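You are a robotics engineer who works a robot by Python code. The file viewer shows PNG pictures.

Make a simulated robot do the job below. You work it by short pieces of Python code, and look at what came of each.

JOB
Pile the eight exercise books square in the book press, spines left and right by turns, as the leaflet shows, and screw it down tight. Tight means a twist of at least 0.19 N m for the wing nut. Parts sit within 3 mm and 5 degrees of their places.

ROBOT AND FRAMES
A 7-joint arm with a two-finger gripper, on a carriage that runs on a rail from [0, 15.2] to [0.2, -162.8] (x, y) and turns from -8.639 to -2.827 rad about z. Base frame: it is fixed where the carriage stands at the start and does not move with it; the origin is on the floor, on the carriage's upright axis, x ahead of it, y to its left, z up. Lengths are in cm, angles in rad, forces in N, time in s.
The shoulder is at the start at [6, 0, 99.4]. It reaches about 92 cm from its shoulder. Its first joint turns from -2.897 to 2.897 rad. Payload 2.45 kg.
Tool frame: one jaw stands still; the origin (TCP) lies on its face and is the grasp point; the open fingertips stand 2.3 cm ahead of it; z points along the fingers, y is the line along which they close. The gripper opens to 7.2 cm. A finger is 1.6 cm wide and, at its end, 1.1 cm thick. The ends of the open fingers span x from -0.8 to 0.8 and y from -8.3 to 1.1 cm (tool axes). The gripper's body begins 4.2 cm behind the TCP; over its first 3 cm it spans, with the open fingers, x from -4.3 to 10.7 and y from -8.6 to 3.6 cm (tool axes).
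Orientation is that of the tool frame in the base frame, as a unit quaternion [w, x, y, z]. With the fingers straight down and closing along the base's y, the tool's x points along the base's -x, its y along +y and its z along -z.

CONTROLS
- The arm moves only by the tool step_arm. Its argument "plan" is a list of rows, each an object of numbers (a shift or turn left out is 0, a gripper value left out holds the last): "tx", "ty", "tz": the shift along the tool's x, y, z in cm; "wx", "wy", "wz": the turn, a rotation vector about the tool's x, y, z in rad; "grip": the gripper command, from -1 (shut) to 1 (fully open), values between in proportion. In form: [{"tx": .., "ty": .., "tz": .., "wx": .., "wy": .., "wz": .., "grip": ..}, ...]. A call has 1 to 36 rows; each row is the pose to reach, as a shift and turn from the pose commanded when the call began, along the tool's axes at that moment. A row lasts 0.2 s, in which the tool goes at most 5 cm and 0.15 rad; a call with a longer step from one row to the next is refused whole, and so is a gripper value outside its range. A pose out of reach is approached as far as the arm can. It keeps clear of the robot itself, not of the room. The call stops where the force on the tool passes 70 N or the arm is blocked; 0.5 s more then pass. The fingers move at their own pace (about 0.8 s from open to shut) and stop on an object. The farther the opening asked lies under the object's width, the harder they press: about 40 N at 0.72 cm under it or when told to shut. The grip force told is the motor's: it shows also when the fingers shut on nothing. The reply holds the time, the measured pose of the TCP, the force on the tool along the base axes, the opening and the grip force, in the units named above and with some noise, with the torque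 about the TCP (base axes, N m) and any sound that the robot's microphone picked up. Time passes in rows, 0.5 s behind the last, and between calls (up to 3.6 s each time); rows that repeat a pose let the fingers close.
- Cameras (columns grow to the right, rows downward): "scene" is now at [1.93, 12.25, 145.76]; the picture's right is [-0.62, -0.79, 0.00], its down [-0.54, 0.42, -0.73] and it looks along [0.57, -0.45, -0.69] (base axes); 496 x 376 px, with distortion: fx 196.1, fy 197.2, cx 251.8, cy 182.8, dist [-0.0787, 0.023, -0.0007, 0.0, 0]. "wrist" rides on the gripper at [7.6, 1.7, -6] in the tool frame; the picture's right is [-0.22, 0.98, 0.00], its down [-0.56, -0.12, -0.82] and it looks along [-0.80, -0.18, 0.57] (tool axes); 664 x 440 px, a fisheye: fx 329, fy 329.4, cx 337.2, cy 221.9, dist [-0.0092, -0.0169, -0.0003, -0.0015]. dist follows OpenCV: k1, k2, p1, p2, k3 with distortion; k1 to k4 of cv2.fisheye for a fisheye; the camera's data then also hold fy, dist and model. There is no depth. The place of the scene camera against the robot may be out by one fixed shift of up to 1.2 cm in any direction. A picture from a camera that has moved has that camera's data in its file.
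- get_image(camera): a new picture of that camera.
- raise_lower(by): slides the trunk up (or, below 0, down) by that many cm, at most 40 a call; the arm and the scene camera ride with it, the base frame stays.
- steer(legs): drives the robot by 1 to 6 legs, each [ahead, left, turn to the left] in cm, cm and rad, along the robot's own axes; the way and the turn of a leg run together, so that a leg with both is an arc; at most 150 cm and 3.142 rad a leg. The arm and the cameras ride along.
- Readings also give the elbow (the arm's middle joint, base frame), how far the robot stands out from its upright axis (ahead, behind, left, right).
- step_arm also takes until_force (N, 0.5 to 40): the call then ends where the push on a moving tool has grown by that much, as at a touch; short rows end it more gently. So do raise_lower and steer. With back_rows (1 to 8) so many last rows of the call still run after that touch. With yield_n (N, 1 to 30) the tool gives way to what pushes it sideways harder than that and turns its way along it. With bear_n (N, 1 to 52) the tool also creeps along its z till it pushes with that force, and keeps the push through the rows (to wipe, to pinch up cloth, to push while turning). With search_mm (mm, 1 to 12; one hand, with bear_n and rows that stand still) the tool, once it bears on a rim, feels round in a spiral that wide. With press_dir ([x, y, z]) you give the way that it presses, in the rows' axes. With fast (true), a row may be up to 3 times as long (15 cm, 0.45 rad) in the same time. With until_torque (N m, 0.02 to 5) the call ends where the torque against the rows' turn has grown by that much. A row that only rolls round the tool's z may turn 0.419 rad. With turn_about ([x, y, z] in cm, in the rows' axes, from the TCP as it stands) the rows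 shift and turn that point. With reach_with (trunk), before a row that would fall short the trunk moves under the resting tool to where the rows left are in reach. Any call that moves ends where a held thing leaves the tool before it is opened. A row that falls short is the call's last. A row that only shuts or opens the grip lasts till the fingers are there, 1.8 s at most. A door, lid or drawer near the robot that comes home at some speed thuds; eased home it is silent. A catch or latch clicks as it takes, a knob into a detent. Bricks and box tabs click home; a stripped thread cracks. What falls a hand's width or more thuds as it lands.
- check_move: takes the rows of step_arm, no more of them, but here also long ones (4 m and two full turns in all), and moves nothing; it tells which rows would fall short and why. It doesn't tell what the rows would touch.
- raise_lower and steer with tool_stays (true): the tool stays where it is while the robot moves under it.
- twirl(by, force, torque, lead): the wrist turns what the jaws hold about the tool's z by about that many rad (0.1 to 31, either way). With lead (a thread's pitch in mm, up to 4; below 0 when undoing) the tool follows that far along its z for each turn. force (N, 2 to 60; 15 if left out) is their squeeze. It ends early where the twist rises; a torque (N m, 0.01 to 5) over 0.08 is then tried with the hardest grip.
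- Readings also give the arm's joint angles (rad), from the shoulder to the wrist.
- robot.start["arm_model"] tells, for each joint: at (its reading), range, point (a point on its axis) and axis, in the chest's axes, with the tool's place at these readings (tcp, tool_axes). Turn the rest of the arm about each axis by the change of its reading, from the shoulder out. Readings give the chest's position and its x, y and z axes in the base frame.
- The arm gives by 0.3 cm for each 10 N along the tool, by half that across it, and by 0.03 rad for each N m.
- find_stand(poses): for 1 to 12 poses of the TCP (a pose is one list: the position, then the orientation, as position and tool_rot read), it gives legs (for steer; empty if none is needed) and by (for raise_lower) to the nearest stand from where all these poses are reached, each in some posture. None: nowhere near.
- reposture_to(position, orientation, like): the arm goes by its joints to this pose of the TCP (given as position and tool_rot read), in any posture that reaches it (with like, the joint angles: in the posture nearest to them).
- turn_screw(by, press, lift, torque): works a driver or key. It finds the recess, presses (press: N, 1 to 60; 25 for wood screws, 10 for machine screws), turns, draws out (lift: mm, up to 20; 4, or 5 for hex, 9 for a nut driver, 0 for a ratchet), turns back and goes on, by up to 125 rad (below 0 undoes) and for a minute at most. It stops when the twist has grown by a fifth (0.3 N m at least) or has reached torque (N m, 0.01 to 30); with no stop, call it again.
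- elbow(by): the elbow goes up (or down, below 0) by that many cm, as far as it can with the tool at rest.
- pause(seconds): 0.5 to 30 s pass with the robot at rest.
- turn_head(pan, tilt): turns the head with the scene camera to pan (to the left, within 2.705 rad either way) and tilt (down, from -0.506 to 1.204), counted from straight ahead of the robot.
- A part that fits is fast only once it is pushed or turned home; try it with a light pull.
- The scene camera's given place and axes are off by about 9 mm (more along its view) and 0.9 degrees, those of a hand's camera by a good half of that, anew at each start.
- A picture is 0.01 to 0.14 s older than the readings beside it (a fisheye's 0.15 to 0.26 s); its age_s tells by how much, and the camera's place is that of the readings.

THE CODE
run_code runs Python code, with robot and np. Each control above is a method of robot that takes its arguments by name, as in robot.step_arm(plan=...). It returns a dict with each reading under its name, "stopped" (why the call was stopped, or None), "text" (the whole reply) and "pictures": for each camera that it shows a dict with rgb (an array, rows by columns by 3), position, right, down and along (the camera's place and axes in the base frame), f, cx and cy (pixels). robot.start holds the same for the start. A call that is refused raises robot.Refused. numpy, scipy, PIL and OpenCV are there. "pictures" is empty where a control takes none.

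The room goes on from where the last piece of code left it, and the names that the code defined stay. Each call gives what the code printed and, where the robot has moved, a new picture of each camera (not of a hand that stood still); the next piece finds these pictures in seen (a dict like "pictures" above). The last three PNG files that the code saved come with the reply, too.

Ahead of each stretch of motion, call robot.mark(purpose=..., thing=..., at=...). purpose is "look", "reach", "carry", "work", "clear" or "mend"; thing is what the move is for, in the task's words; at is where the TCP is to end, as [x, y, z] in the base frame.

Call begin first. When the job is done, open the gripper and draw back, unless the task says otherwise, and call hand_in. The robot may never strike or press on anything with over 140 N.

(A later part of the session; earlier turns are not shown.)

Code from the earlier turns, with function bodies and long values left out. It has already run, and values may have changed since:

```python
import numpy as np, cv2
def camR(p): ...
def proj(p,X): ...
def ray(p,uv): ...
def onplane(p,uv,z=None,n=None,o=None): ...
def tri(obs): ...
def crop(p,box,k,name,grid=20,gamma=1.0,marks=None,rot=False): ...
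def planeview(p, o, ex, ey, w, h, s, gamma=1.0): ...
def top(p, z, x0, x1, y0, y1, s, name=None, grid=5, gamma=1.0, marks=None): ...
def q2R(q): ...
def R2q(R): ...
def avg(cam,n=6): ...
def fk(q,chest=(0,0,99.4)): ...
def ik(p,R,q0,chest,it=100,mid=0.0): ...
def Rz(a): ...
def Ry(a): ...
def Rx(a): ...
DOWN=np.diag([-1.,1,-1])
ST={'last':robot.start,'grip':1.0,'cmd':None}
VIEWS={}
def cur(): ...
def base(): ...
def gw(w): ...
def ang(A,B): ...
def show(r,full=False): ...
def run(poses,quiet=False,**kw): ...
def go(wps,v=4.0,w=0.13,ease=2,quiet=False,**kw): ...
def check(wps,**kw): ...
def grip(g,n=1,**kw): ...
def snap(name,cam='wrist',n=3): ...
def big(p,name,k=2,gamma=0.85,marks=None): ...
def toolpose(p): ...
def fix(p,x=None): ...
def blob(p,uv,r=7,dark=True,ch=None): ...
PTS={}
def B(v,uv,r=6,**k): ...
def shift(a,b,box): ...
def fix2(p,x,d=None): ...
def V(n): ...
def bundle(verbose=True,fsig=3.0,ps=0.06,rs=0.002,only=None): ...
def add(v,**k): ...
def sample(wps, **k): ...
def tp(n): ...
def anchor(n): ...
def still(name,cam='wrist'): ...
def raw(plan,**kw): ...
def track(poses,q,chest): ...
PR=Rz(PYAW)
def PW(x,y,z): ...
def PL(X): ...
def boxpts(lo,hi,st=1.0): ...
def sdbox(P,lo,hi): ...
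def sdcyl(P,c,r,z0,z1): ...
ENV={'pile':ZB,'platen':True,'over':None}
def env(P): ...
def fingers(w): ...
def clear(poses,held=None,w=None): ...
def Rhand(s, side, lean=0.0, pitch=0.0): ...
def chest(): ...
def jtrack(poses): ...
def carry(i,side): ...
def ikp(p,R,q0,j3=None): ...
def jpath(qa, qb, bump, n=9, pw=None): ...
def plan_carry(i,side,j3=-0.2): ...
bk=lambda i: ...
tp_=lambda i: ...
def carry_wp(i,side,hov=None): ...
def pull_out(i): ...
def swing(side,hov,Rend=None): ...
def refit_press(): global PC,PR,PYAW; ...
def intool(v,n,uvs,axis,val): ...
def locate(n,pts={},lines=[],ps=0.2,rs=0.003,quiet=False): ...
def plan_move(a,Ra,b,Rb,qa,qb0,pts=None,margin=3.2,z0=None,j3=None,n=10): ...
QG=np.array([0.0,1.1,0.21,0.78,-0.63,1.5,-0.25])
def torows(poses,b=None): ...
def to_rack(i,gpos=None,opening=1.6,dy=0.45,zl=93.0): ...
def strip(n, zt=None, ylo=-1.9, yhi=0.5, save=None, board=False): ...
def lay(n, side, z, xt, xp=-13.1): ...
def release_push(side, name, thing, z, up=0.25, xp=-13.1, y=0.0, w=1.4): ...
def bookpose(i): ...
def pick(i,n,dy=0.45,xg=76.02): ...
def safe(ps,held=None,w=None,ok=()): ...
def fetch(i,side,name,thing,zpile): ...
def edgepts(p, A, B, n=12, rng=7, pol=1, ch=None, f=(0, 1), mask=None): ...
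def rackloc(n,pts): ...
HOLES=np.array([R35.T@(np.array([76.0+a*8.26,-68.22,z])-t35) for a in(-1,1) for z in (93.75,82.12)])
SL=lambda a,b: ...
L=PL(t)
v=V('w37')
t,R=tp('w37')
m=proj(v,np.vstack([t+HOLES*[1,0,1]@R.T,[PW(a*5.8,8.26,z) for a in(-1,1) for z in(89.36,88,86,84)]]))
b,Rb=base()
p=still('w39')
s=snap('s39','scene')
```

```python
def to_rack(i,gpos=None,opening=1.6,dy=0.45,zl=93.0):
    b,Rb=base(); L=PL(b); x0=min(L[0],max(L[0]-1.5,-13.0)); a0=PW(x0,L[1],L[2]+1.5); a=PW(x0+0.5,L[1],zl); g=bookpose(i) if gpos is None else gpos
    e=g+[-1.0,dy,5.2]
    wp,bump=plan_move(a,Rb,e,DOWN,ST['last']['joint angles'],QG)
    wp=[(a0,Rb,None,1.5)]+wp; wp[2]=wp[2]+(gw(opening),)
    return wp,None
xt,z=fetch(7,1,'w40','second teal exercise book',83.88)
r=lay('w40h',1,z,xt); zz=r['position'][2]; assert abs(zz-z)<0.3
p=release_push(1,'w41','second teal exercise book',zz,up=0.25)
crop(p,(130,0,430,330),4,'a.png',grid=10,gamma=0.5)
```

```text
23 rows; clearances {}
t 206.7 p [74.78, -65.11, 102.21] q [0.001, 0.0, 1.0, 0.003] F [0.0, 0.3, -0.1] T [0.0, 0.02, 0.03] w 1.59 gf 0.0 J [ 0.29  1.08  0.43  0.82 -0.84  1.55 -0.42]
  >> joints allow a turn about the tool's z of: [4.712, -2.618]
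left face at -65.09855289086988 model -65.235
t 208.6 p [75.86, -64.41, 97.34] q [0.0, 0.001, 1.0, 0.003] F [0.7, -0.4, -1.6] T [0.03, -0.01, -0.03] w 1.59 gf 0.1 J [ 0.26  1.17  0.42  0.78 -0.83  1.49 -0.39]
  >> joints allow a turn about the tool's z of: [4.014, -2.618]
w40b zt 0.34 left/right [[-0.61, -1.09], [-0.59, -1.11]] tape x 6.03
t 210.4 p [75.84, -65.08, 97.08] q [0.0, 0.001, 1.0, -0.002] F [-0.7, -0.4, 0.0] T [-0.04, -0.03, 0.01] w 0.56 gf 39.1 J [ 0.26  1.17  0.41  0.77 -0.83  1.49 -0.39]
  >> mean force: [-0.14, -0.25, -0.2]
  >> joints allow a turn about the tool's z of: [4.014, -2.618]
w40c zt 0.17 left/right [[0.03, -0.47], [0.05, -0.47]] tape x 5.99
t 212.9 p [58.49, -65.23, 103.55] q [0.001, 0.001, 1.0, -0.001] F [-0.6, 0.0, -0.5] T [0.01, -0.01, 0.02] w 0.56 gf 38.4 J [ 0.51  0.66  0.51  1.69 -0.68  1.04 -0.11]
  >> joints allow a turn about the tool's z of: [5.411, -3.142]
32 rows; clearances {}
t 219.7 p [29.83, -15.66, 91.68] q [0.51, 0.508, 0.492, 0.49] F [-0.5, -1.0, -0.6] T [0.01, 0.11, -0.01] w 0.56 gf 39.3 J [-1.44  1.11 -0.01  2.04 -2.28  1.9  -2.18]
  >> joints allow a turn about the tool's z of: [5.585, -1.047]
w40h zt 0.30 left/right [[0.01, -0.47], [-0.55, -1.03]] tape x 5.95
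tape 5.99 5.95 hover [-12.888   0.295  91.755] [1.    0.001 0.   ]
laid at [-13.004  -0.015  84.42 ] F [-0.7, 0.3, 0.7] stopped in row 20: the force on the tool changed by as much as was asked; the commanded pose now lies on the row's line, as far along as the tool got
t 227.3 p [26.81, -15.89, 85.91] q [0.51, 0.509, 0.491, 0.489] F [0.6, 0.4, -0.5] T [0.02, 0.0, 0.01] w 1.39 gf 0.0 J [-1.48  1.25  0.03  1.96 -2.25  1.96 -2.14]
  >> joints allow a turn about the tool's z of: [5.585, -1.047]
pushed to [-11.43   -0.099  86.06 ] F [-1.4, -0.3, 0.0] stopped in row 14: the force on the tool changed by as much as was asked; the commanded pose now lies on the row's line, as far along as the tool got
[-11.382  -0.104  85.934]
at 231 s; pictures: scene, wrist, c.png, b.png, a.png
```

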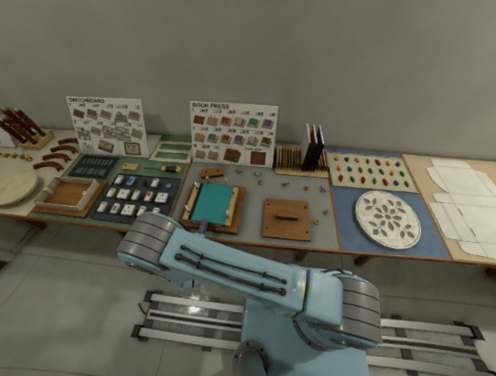

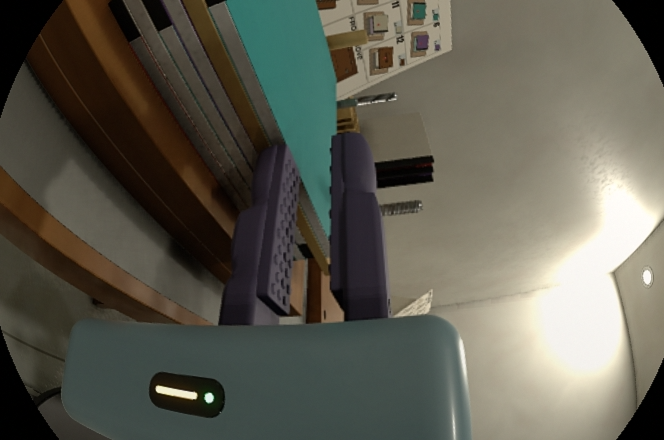

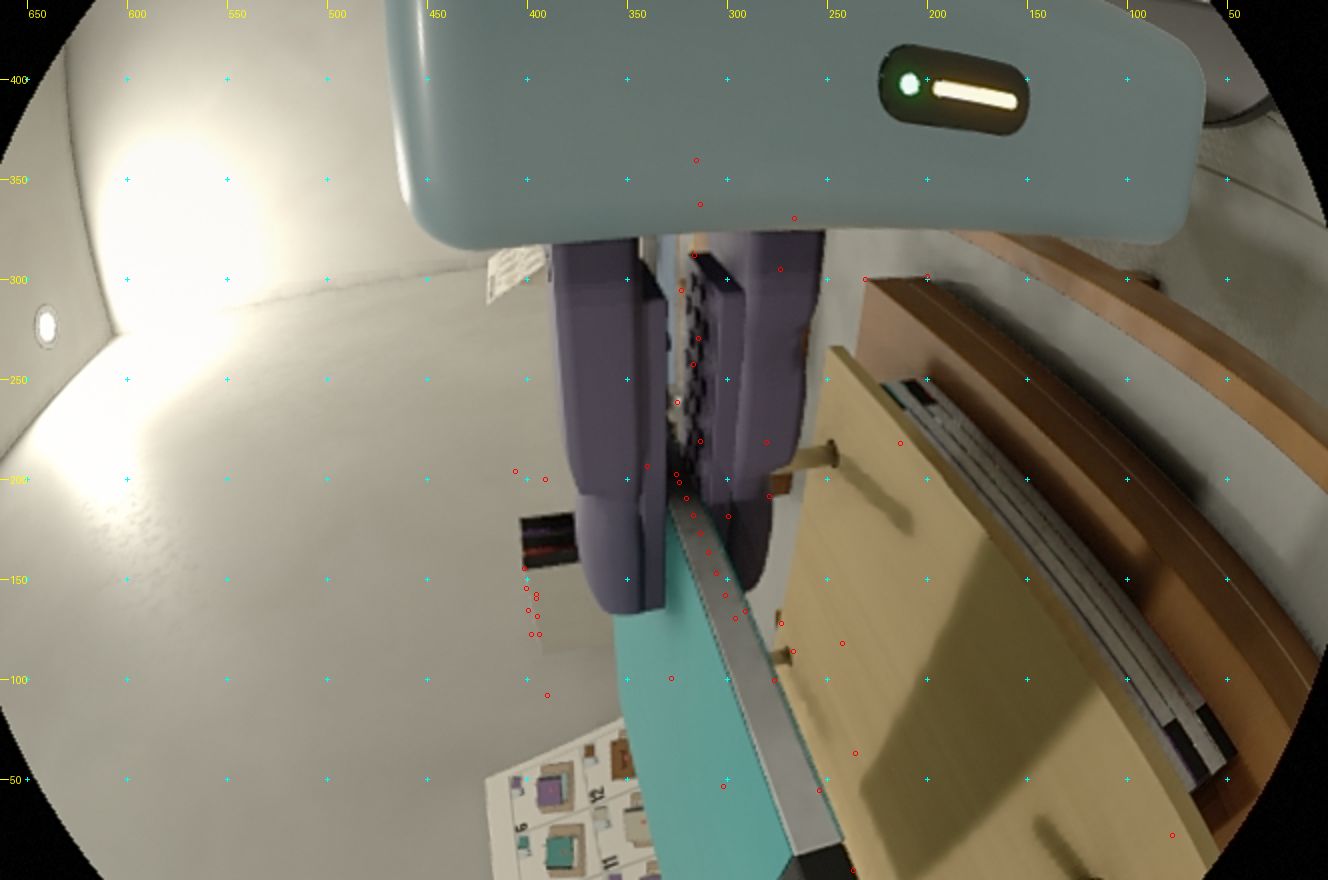

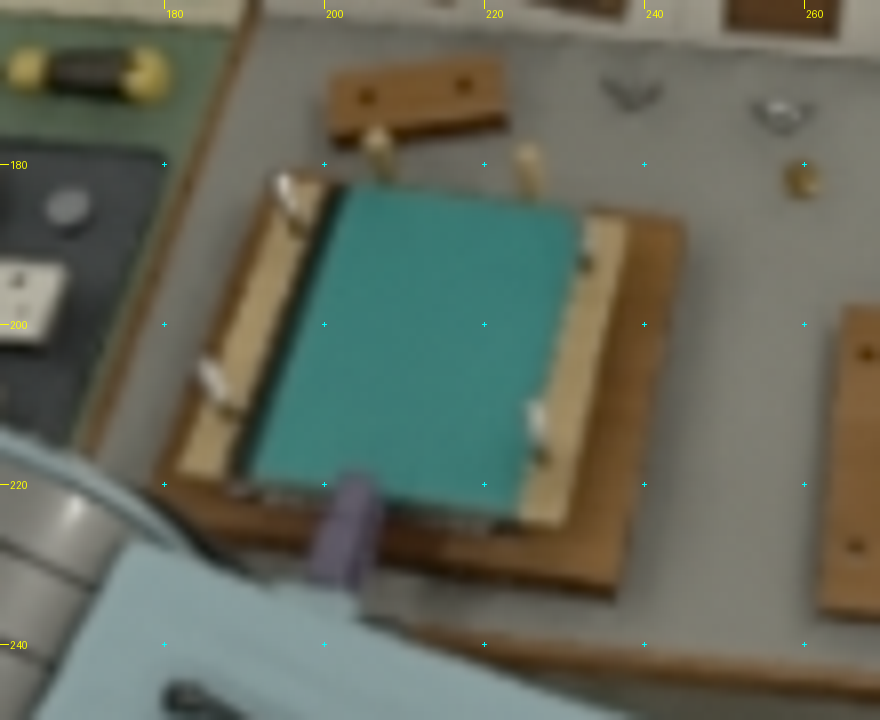

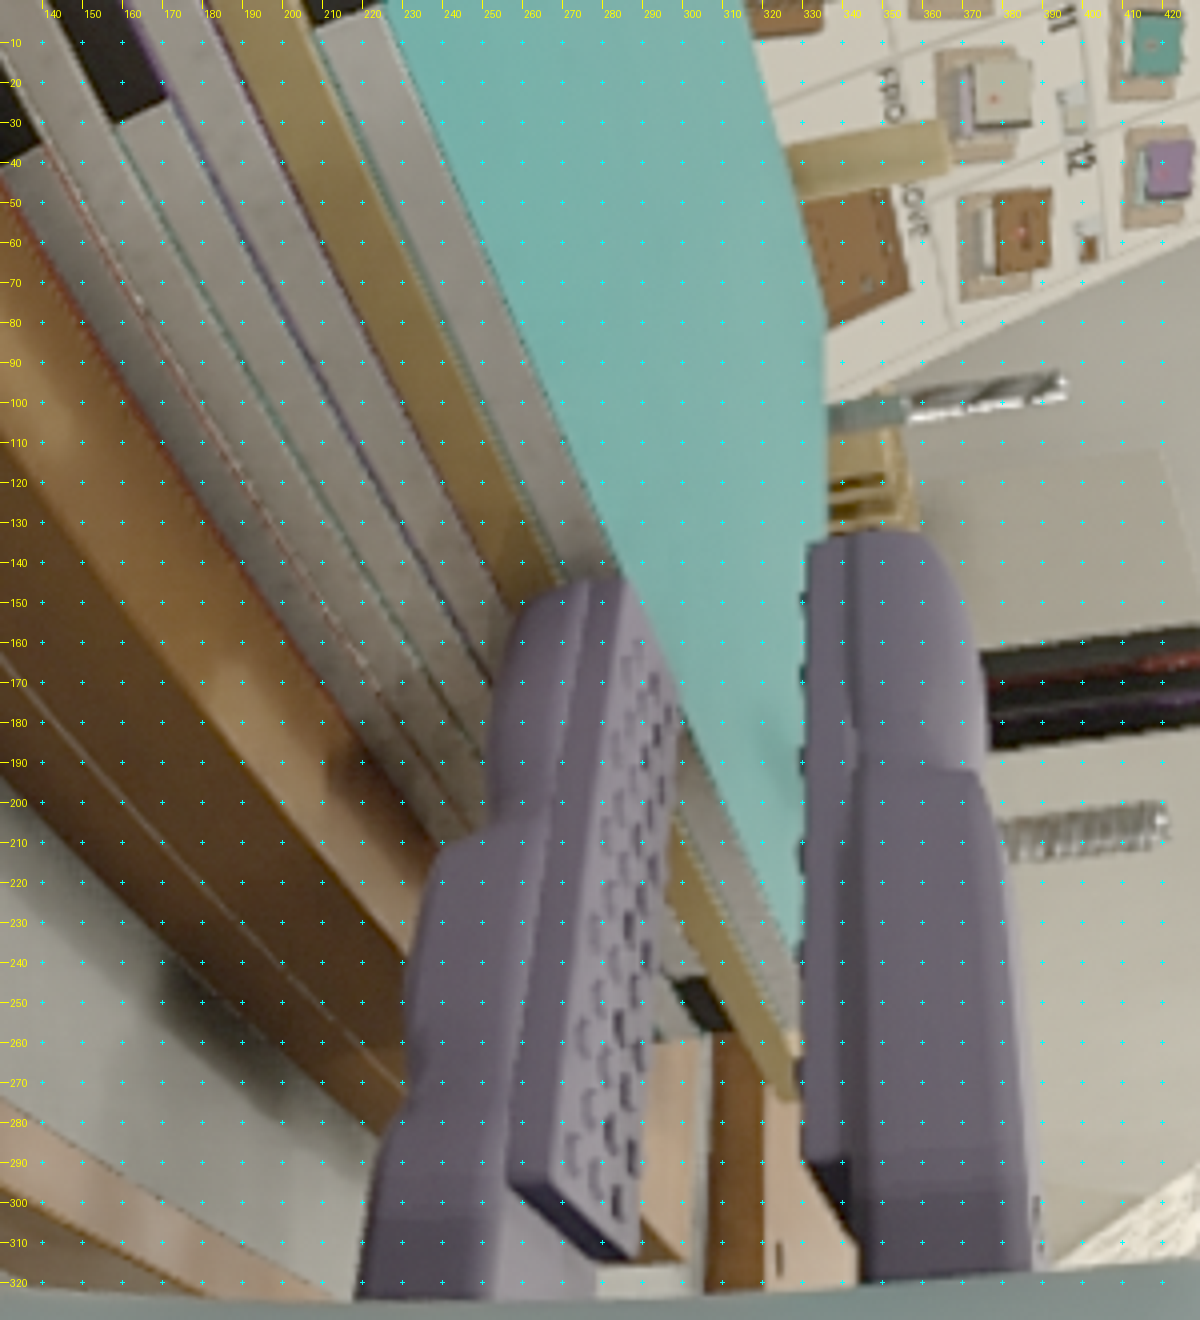

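```python
xt,z=fetch(5,-1,'w42','second red exercise book',84.48)
r=lay('w42h',-1,z,xt); zz=r['position'][2]; assert abs(zz-z)<0.3
p=release_push(-1,'w43','second red exercise book',zz,up=0.2)
crop(p,(230,0,530,330),4,'a.png',grid=10,gamma=0.5)
```

```text
33 rows; clearances {}
t 238.2 p [75.05, -58.79, 101.89] q [-0.002, -0.001, 1.0, 0.001] F [-0.2, 0.3, 0.6] T [-0.02, -0.01, -0.02] w 1.59 gf 0.0 J [ 0.2   1.08  0.45  0.84 -0.86  1.54 -0.31]
  >> joints allow a turn about the tool's z of: [4.538, -2.793]
left face at -59.08818617550352 model -59.225
t 240.1 p [75.96, -58.51, 97.11] q [-0.002, -0.001, 1.0, 0.001] F [-0.1, 0.4, 0.3] T [-0.01, 0.01, 0.0] w 1.59 gf 0.0 J [ 0.19  1.16  0.44  0.8  -0.85  1.48 -0.28]
  >> joints allow a turn about the tool's z of: [4.014, -2.793]
w42b zt 0.22 left/right [[-0.61, -1.11], [-0.61, -1.13]] tape x 6.13
t 241.9 p [76.07, -59.15, 97.13] q [0.003, -0.001, 1.0, 0.0] F [0.4, 0.0, 1.9] T [-0.03, 0.0, 0.0] w 0.59 gf 39.1 J [ 0.21  1.16  0.48  0.82 -0.89  1.47 -0.27]
  >> mean force: [0.41, -0.07, 0.89]
  >> joints allow a turn about the tool's z of: [4.014, -2.793]
w42c zt 0.18 left/right [[0.05, -0.45], [0.05, -0.45]] tape x 6.11
t 244.5 p [58.41, -59.22, 103.68] q [0.003, -0.001, 1.0, 0.001] F [-0.1, 0.1, -1.3] T [-0.05, -0.01, -0.04] w 0.59 gf 39.2 J [ 0.46  0.67  0.59  1.72 -0.73  1.04  0.04]
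  >> joints allow a turn about the tool's z of: [5.236, -3.316]
18 rows; clearances {('held', 'stud'): (1.46, 14)}
t 248.5 p [29.79, -15.9, 91.52] q [0.492, -0.49, 0.51, -0.508] F [0.6, 0.4, -0.4] T [0.03, 0.13, 0.01] w 0.59 gf 38.8 J [-1.46  1.11 -0.04  2.05 -2.25  1.87  1.  ]
  >> joints allow a turn about the tool's z of: [2.443, -3.665]
w42h zt 0.30 left/right [[-0.01, -0.49], [-0.01, -0.49]] tape x 6.09
tape 6.11 6.090000000000001 hover [-12.928   0.11   91.635] [ 1.    -0.001  0.005]
laid at [-13.166   0.039  84.37 ] F [0.7, -0.7, 1.1] stopped in row 18: the force on the tool changed by as much as was asked; the commanded pose now lies on the row's line, as far along as the tool got
t 255.3 p [26.87, -15.86, 85.1] q [0.49, -0.491, 0.509, -0.509] F [-1.1, 0.2, -0.1] T [0.0, -0.01, 0.0] w 1.41 gf 0.0 J [-1.5   1.27  0.    1.95 -2.22  1.92  1.03]
  >> joints allow a turn about the tool's z of: [2.443, -3.491]
pushed to [-11.475   0.04   85.27 ] F [-0.5, -0.7, 0.1] stopped in row 14: the force on the tool changed by as much as was asked; the commanded pose now lies on the row's line, as far along as the tool got
[-11.272  -0.11   85.173]
at 259 s; pictures: scene, wrist, c.png, b.png, a.png
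```

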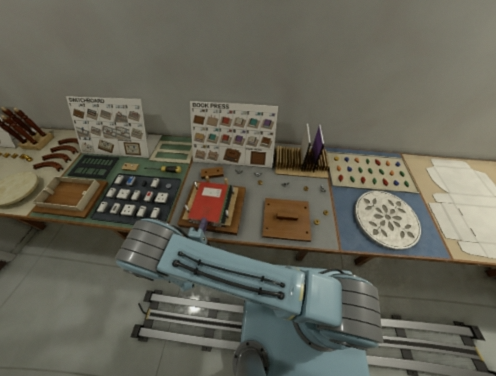

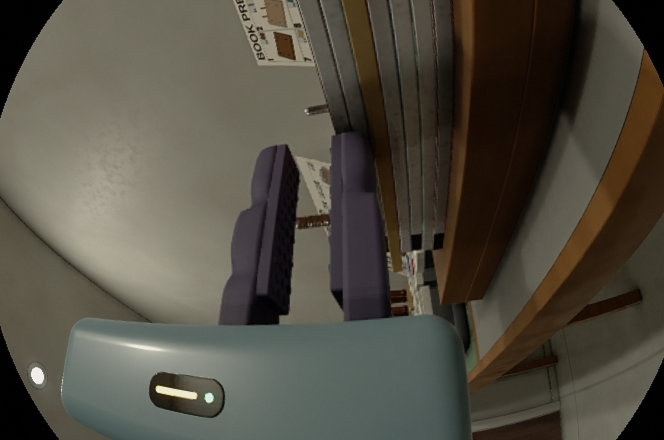

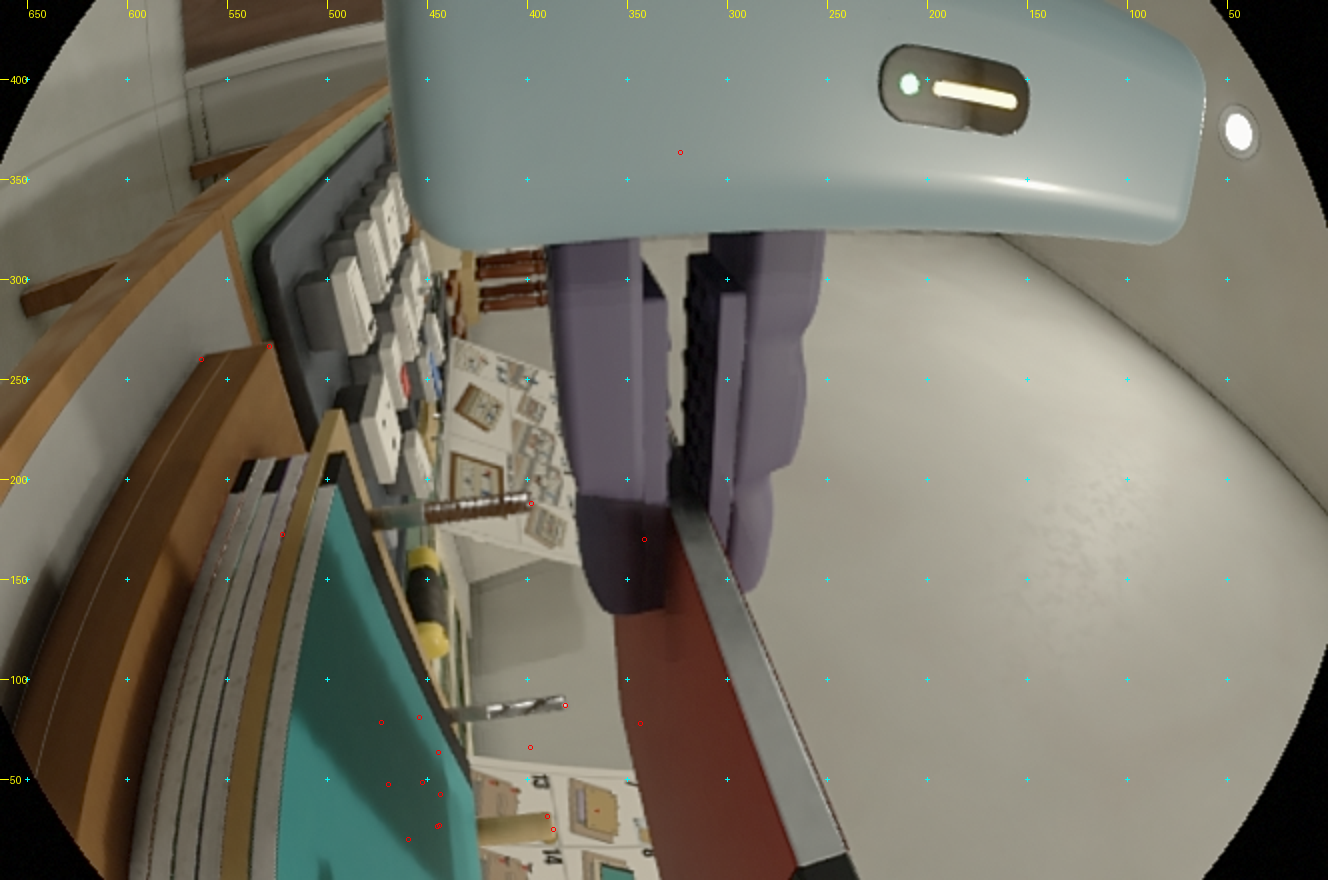

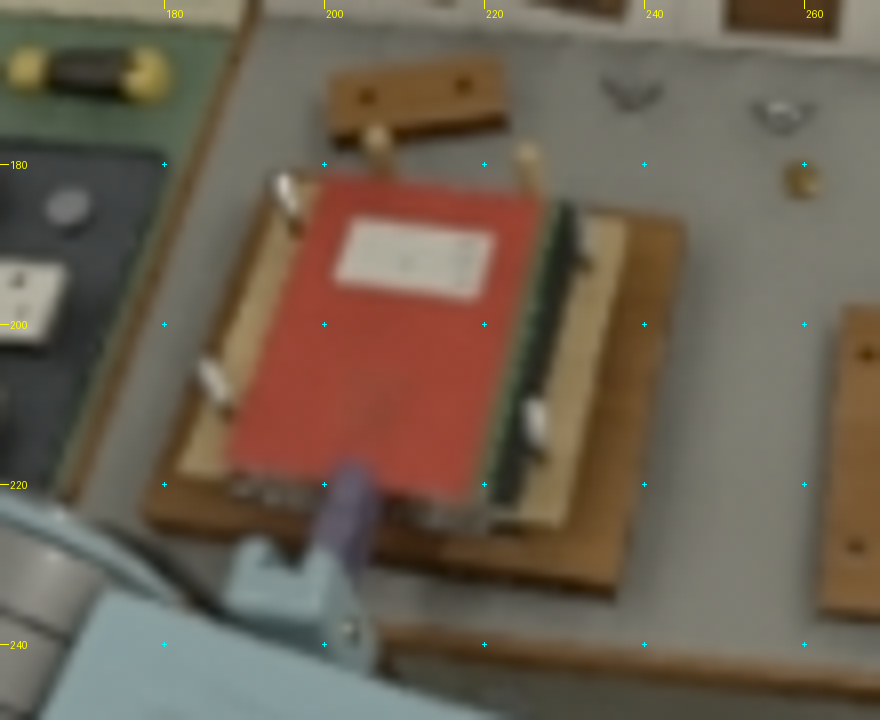

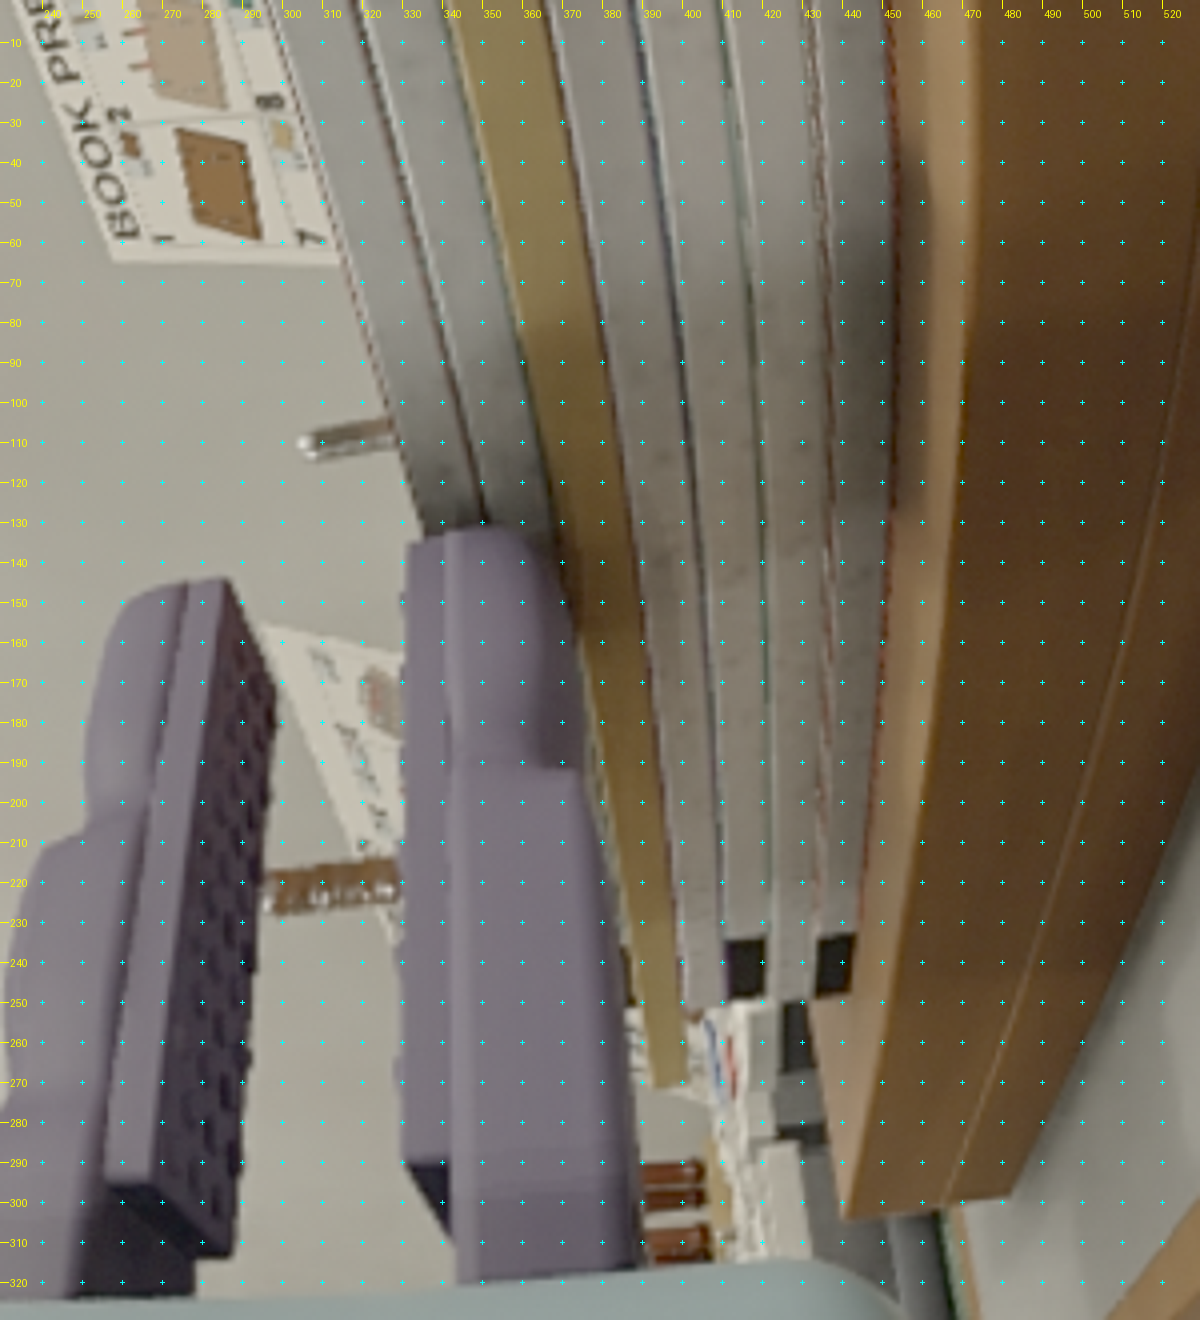

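```python
xt,z=fetch(6,1,'w44','second purple exercise book',85.0)
r=lay('w44h',1,z,xt); zz=r['position'][2]; assert abs(zz-z)<0.3
p=release_push(1,'w45','second purple exercise book',zz,up=0.25)
crop(p,(100,0,400,330),4,'a.png',grid=10,gamma=0.5)
```

```text
22 rows; clearances {}
t 264.0 p [75.43, -61.97, 101.95] q [-0.004, 0.0, 1.0, 0.0] F [0.3, -1.1, -1.4] T [0.01, -0.02, -0.02] w 1.63 gf 0.2 J [ 0.23  1.1   0.44  0.77 -0.87  1.59 -0.39]
  >> joints allow a turn about the tool's z of: [4.189, -2.618]
left face at -62.117238429816325 model -62.230000000000004
t 266.1 p [76.07, -61.41, 97.1] q [0.0, -0.001, 1.0, 0.0] F [0.1, 0.3, 0.5] T [-0.01, -0.01, -0.02] w 1.63 gf 0.0 J [ 0.23  1.16  0.44  0.8  -0.85  1.47 -0.32]
  >> joints allow a turn about the tool's z of: [4.014, -2.793]
w44b zt 0.12 left/right [[-0.63, -1.11], [-0.63, -1.13]] tape x 6.05
t 267.8 p [76.03, -61.97, 97.12] q [0.001, -0.001, 1.0, 0.002] F [-0.3, 0.0, -0.3] T [-0.14, 0.01, 0.04] w 0.56 gf 39.2 J [ 0.24  1.17  0.44  0.79 -0.85  1.48 -0.34]
  >> mean force: [-0.04, -0.73, 0.28]
  >> joints allow a turn about the tool's z of: [4.014, -2.618]
w44c zt 0.30 left/right [[0.01, -0.51], [0.01, -0.51]] tape x 6.09
t 270.4 p [58.53, -62.32, 103.64] q [0.001, -0.001, 1.0, 0.005] F [0.1, -0.5, -0.6] T [-0.01, -0.01, -0.01] w 0.56 gf 38.8 J [ 0.5   0.66  0.55  1.7  -0.7   1.04 -0.05]
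  >> joints allow a turn about the tool's z of: [5.411, -3.142]
32 rows; clearances {('hand', 'pile'): (1.83, 25)}
t 277.2 p [29.51, -15.63, 92.26] q [0.509, 0.51, 0.488, 0.493] F [0.2, -0.2, -1.5] T [-0.01, 0.1, -0.01] w 0.56 gf 39.3 J [-1.43  1.1   0.01  2.05 -2.29  1.92 -2.18]
  >> joints allow a turn about the tool's z of: [5.585, -1.047]
w44h zt 0.30 left/right [[-0.53, -0.93], [-0.57, -1.17]] tape x 5.23
tape 6.090000000000001 5.23 hover [-13.165   0.209  92.309] [ 1.    -0.     0.004]
Traceback (most recent call last):
  File "code71", line 2, in <module>
    xt,z=fetch(6,1,'w44','second purple exercise book',85.0)
         ~~~~~^^^^^^^^^^^^^^^^^^^^^^^^^^^^^^^^^^^^^^^^^^^^^^
  File "code56", line 45, in fetch
    assert abs(xt-xt2)<0.15
           ^^^^^^^^^^^^^^^^
AssertionError
at 278 s; pictures: scene, wrist, c.png
```

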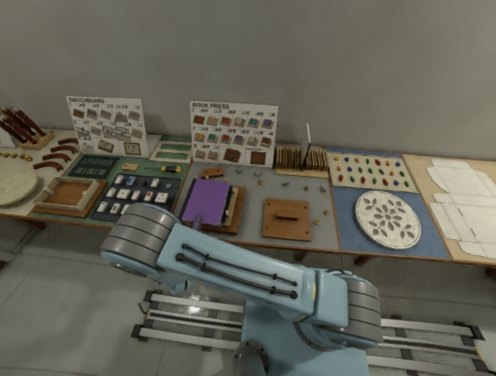

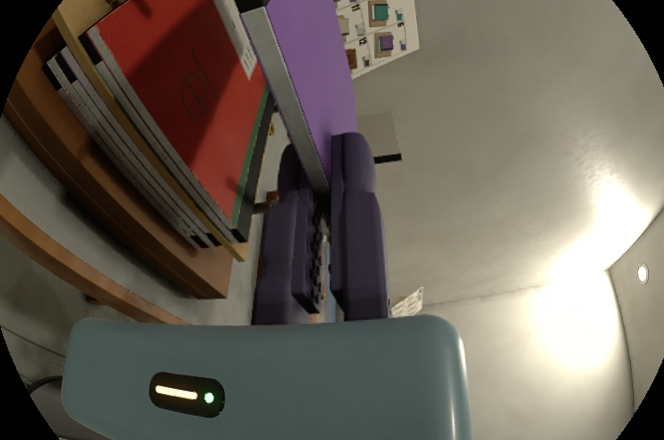

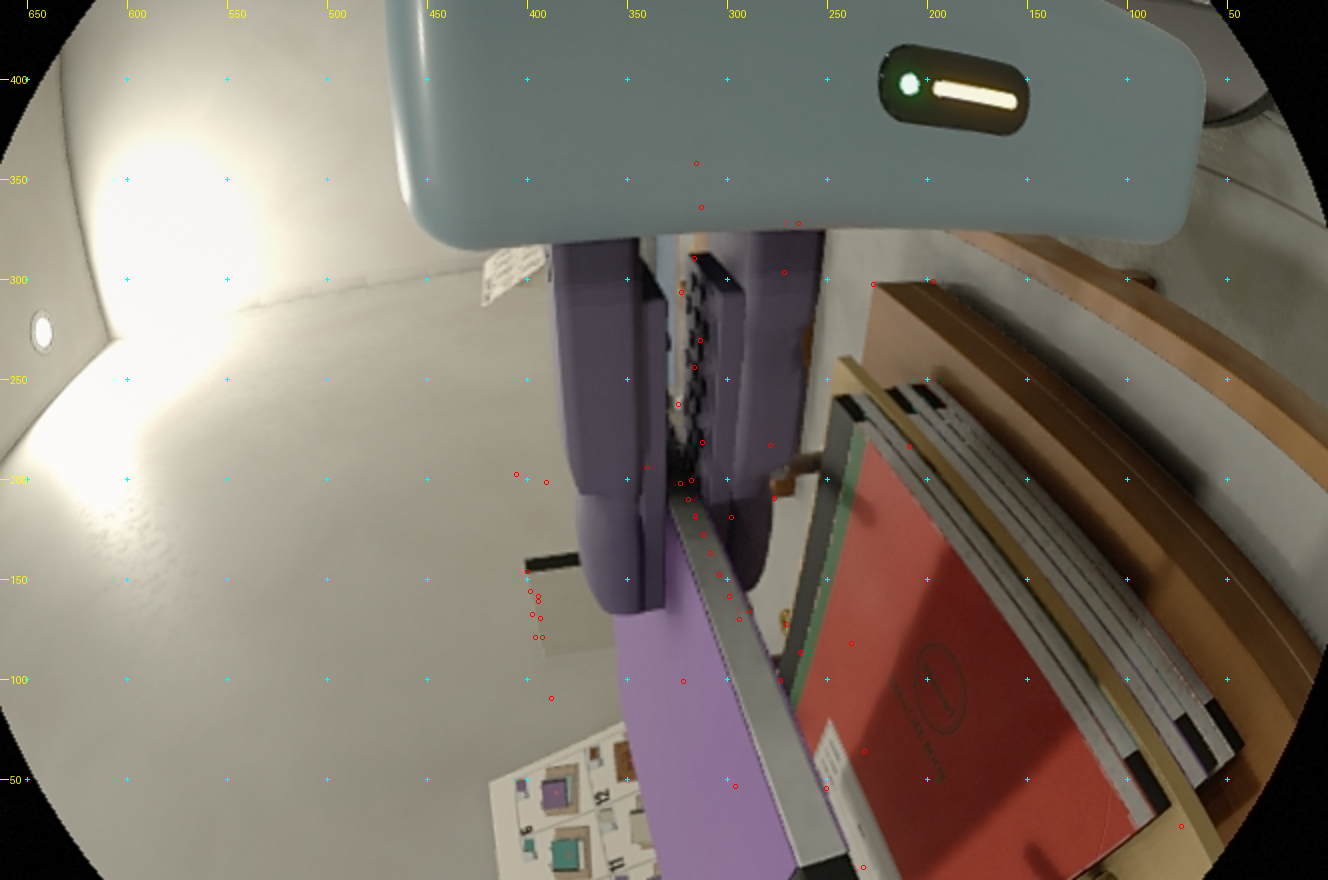

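```python
y,xt=strip('w44h',0.3,ylo=-0.7,yhi=0.3); assert abs(xt-6.09)<0.12
z=85.6
r=lay('w44h',1,z,xt); zz=r['position'][2]; assert abs(zz-z)<0.3
p=release_push(1,'w45','second purple exercise book',zz,up=0.25)
crop(p,(100,0,400,330),4,'a.png',grid=10,gamma=0.5)
```

```text
w44h zt 0.30 left/right [[0.01, -0.47], [-0.01, -0.49]] tape x 6.09
laid at [-13.01   -0.126  85.52 ] F [-0.7, 0.8, 1.1] stopped in row 18: the force on the tool changed by as much as was asked; the commanded pose now lies on the row's line, as far along as the tool got
t 284.5 p [26.95, -15.63, 87.14] q [0.507, 0.508, 0.494, 0.491] F [0.6, -0.2, -0.6] T [0.0, 0.02, 0.01] w 1.41 gf 0.0 J [-1.48  1.22  0.03  1.99 -2.25  1.95 -2.14]
  >> joints allow a turn about the tool's z of: [5.585, -1.047]
pushed to [-11.242  -0.022  87.09 ] F [0.5, -0.4, 0.3] stopped in row 14: the force on the tool changed by as much as was asked; the commanded pose now lies on the row's line, as far along as the tool got
[-11.165   0.089  87.091]
at 288 s; pictures: scene, wrist, b.png, a.png
```

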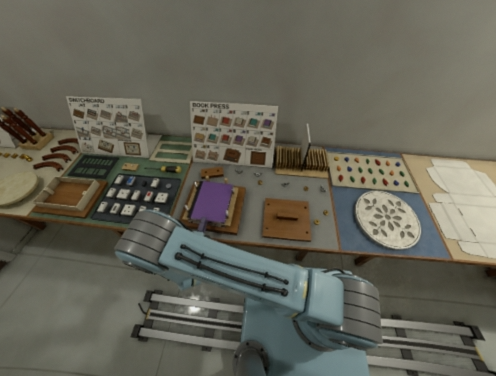

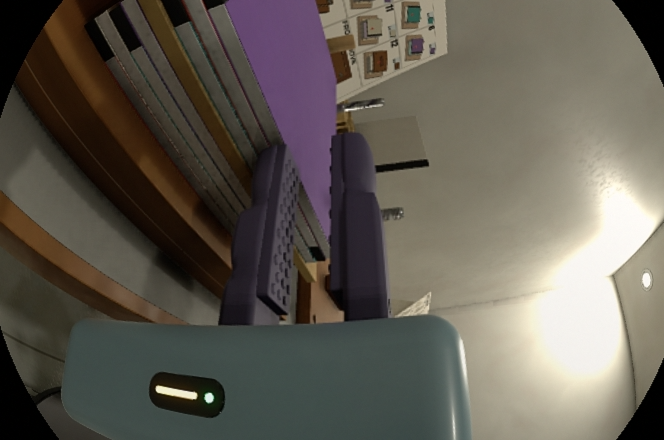

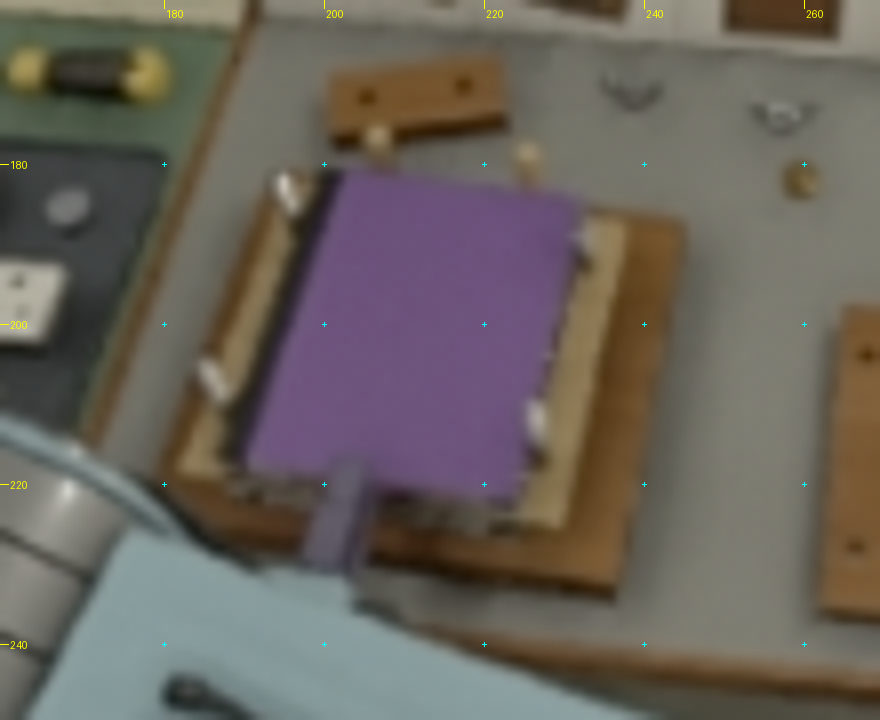

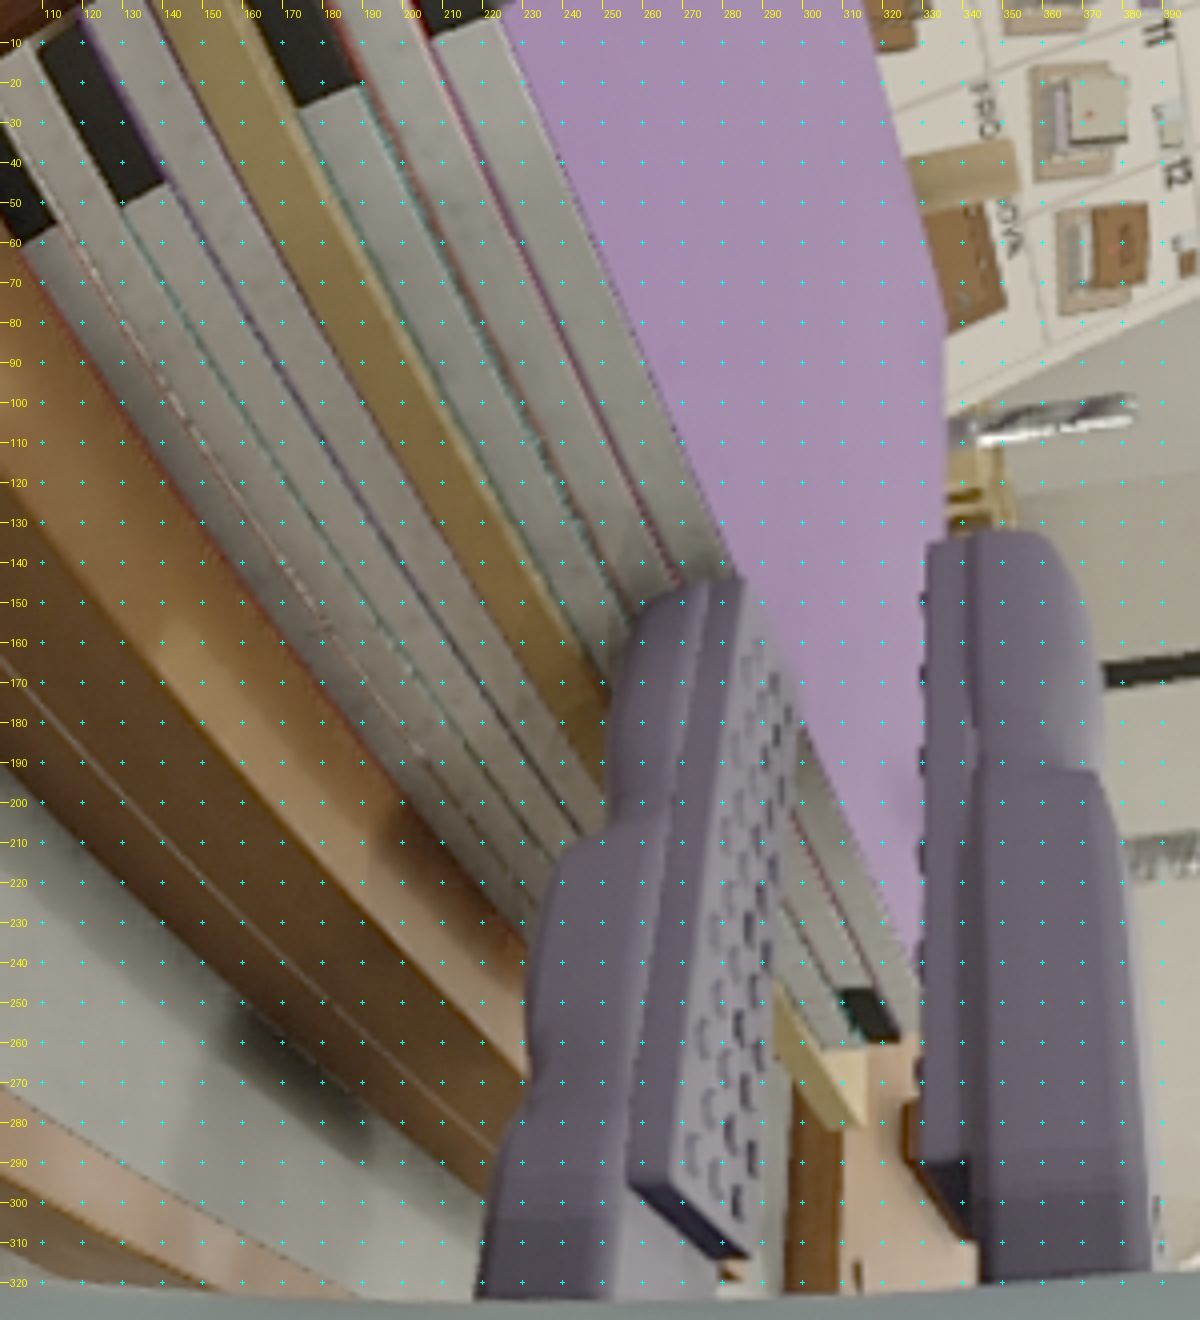

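```python
ENV['pile']=85.6; ST['cmd']=None
robot.mark(purpose='reach',thing='second white exercise book',at=bookpose(4).tolist())
b,Rb=base(); L=PL(b)
r=go([(PW(-12.8,L[1],L[2]+1.5),Rb,None,1.5),(PW(-12.6,L[1],94.5),Rb)],v=3)
p=still('w46'); v=V('w46')
cor=np.array([PW(a*9.08,b_*7.58,z) for a in(-1,1) for b_ in(-1,1) for z in (81.02,83.34,83.94,85.68)])
m=proj(v,np.vstack([cor,[PTS[k] for k in ['base_FR','base_FRb','top_FR','top_BR','top_FL','pRt','pLt']]]))
crop(p,(10,0,190,150),8,'a.png',grid=10,gamma=0.6,marks=m); crop(p,(160,170,330,320),8,'b.png',grid=10,gamma=0.6,marks=m); crop(p,(190,0,350,170),8,'c.png',grid=10,gamma=0.6,marks=m)
```

```text
t 290.0 p [30.21, -15.73, 94.48] q [0.506, 0.508, 0.495, 0.491] F [0.6, 0.1, -0.4] T [0.01, -0.01, 0.01] w 1.41 gf 0.0 J [-1.43  1.03 -0.01  2.08 -2.29  1.89 -2.2 ]
  >> joints allow a turn about the tool's z of: [5.585, -0.873]
at 290 s; pictures: scene, wrist, a.png, b.png, c.png
```

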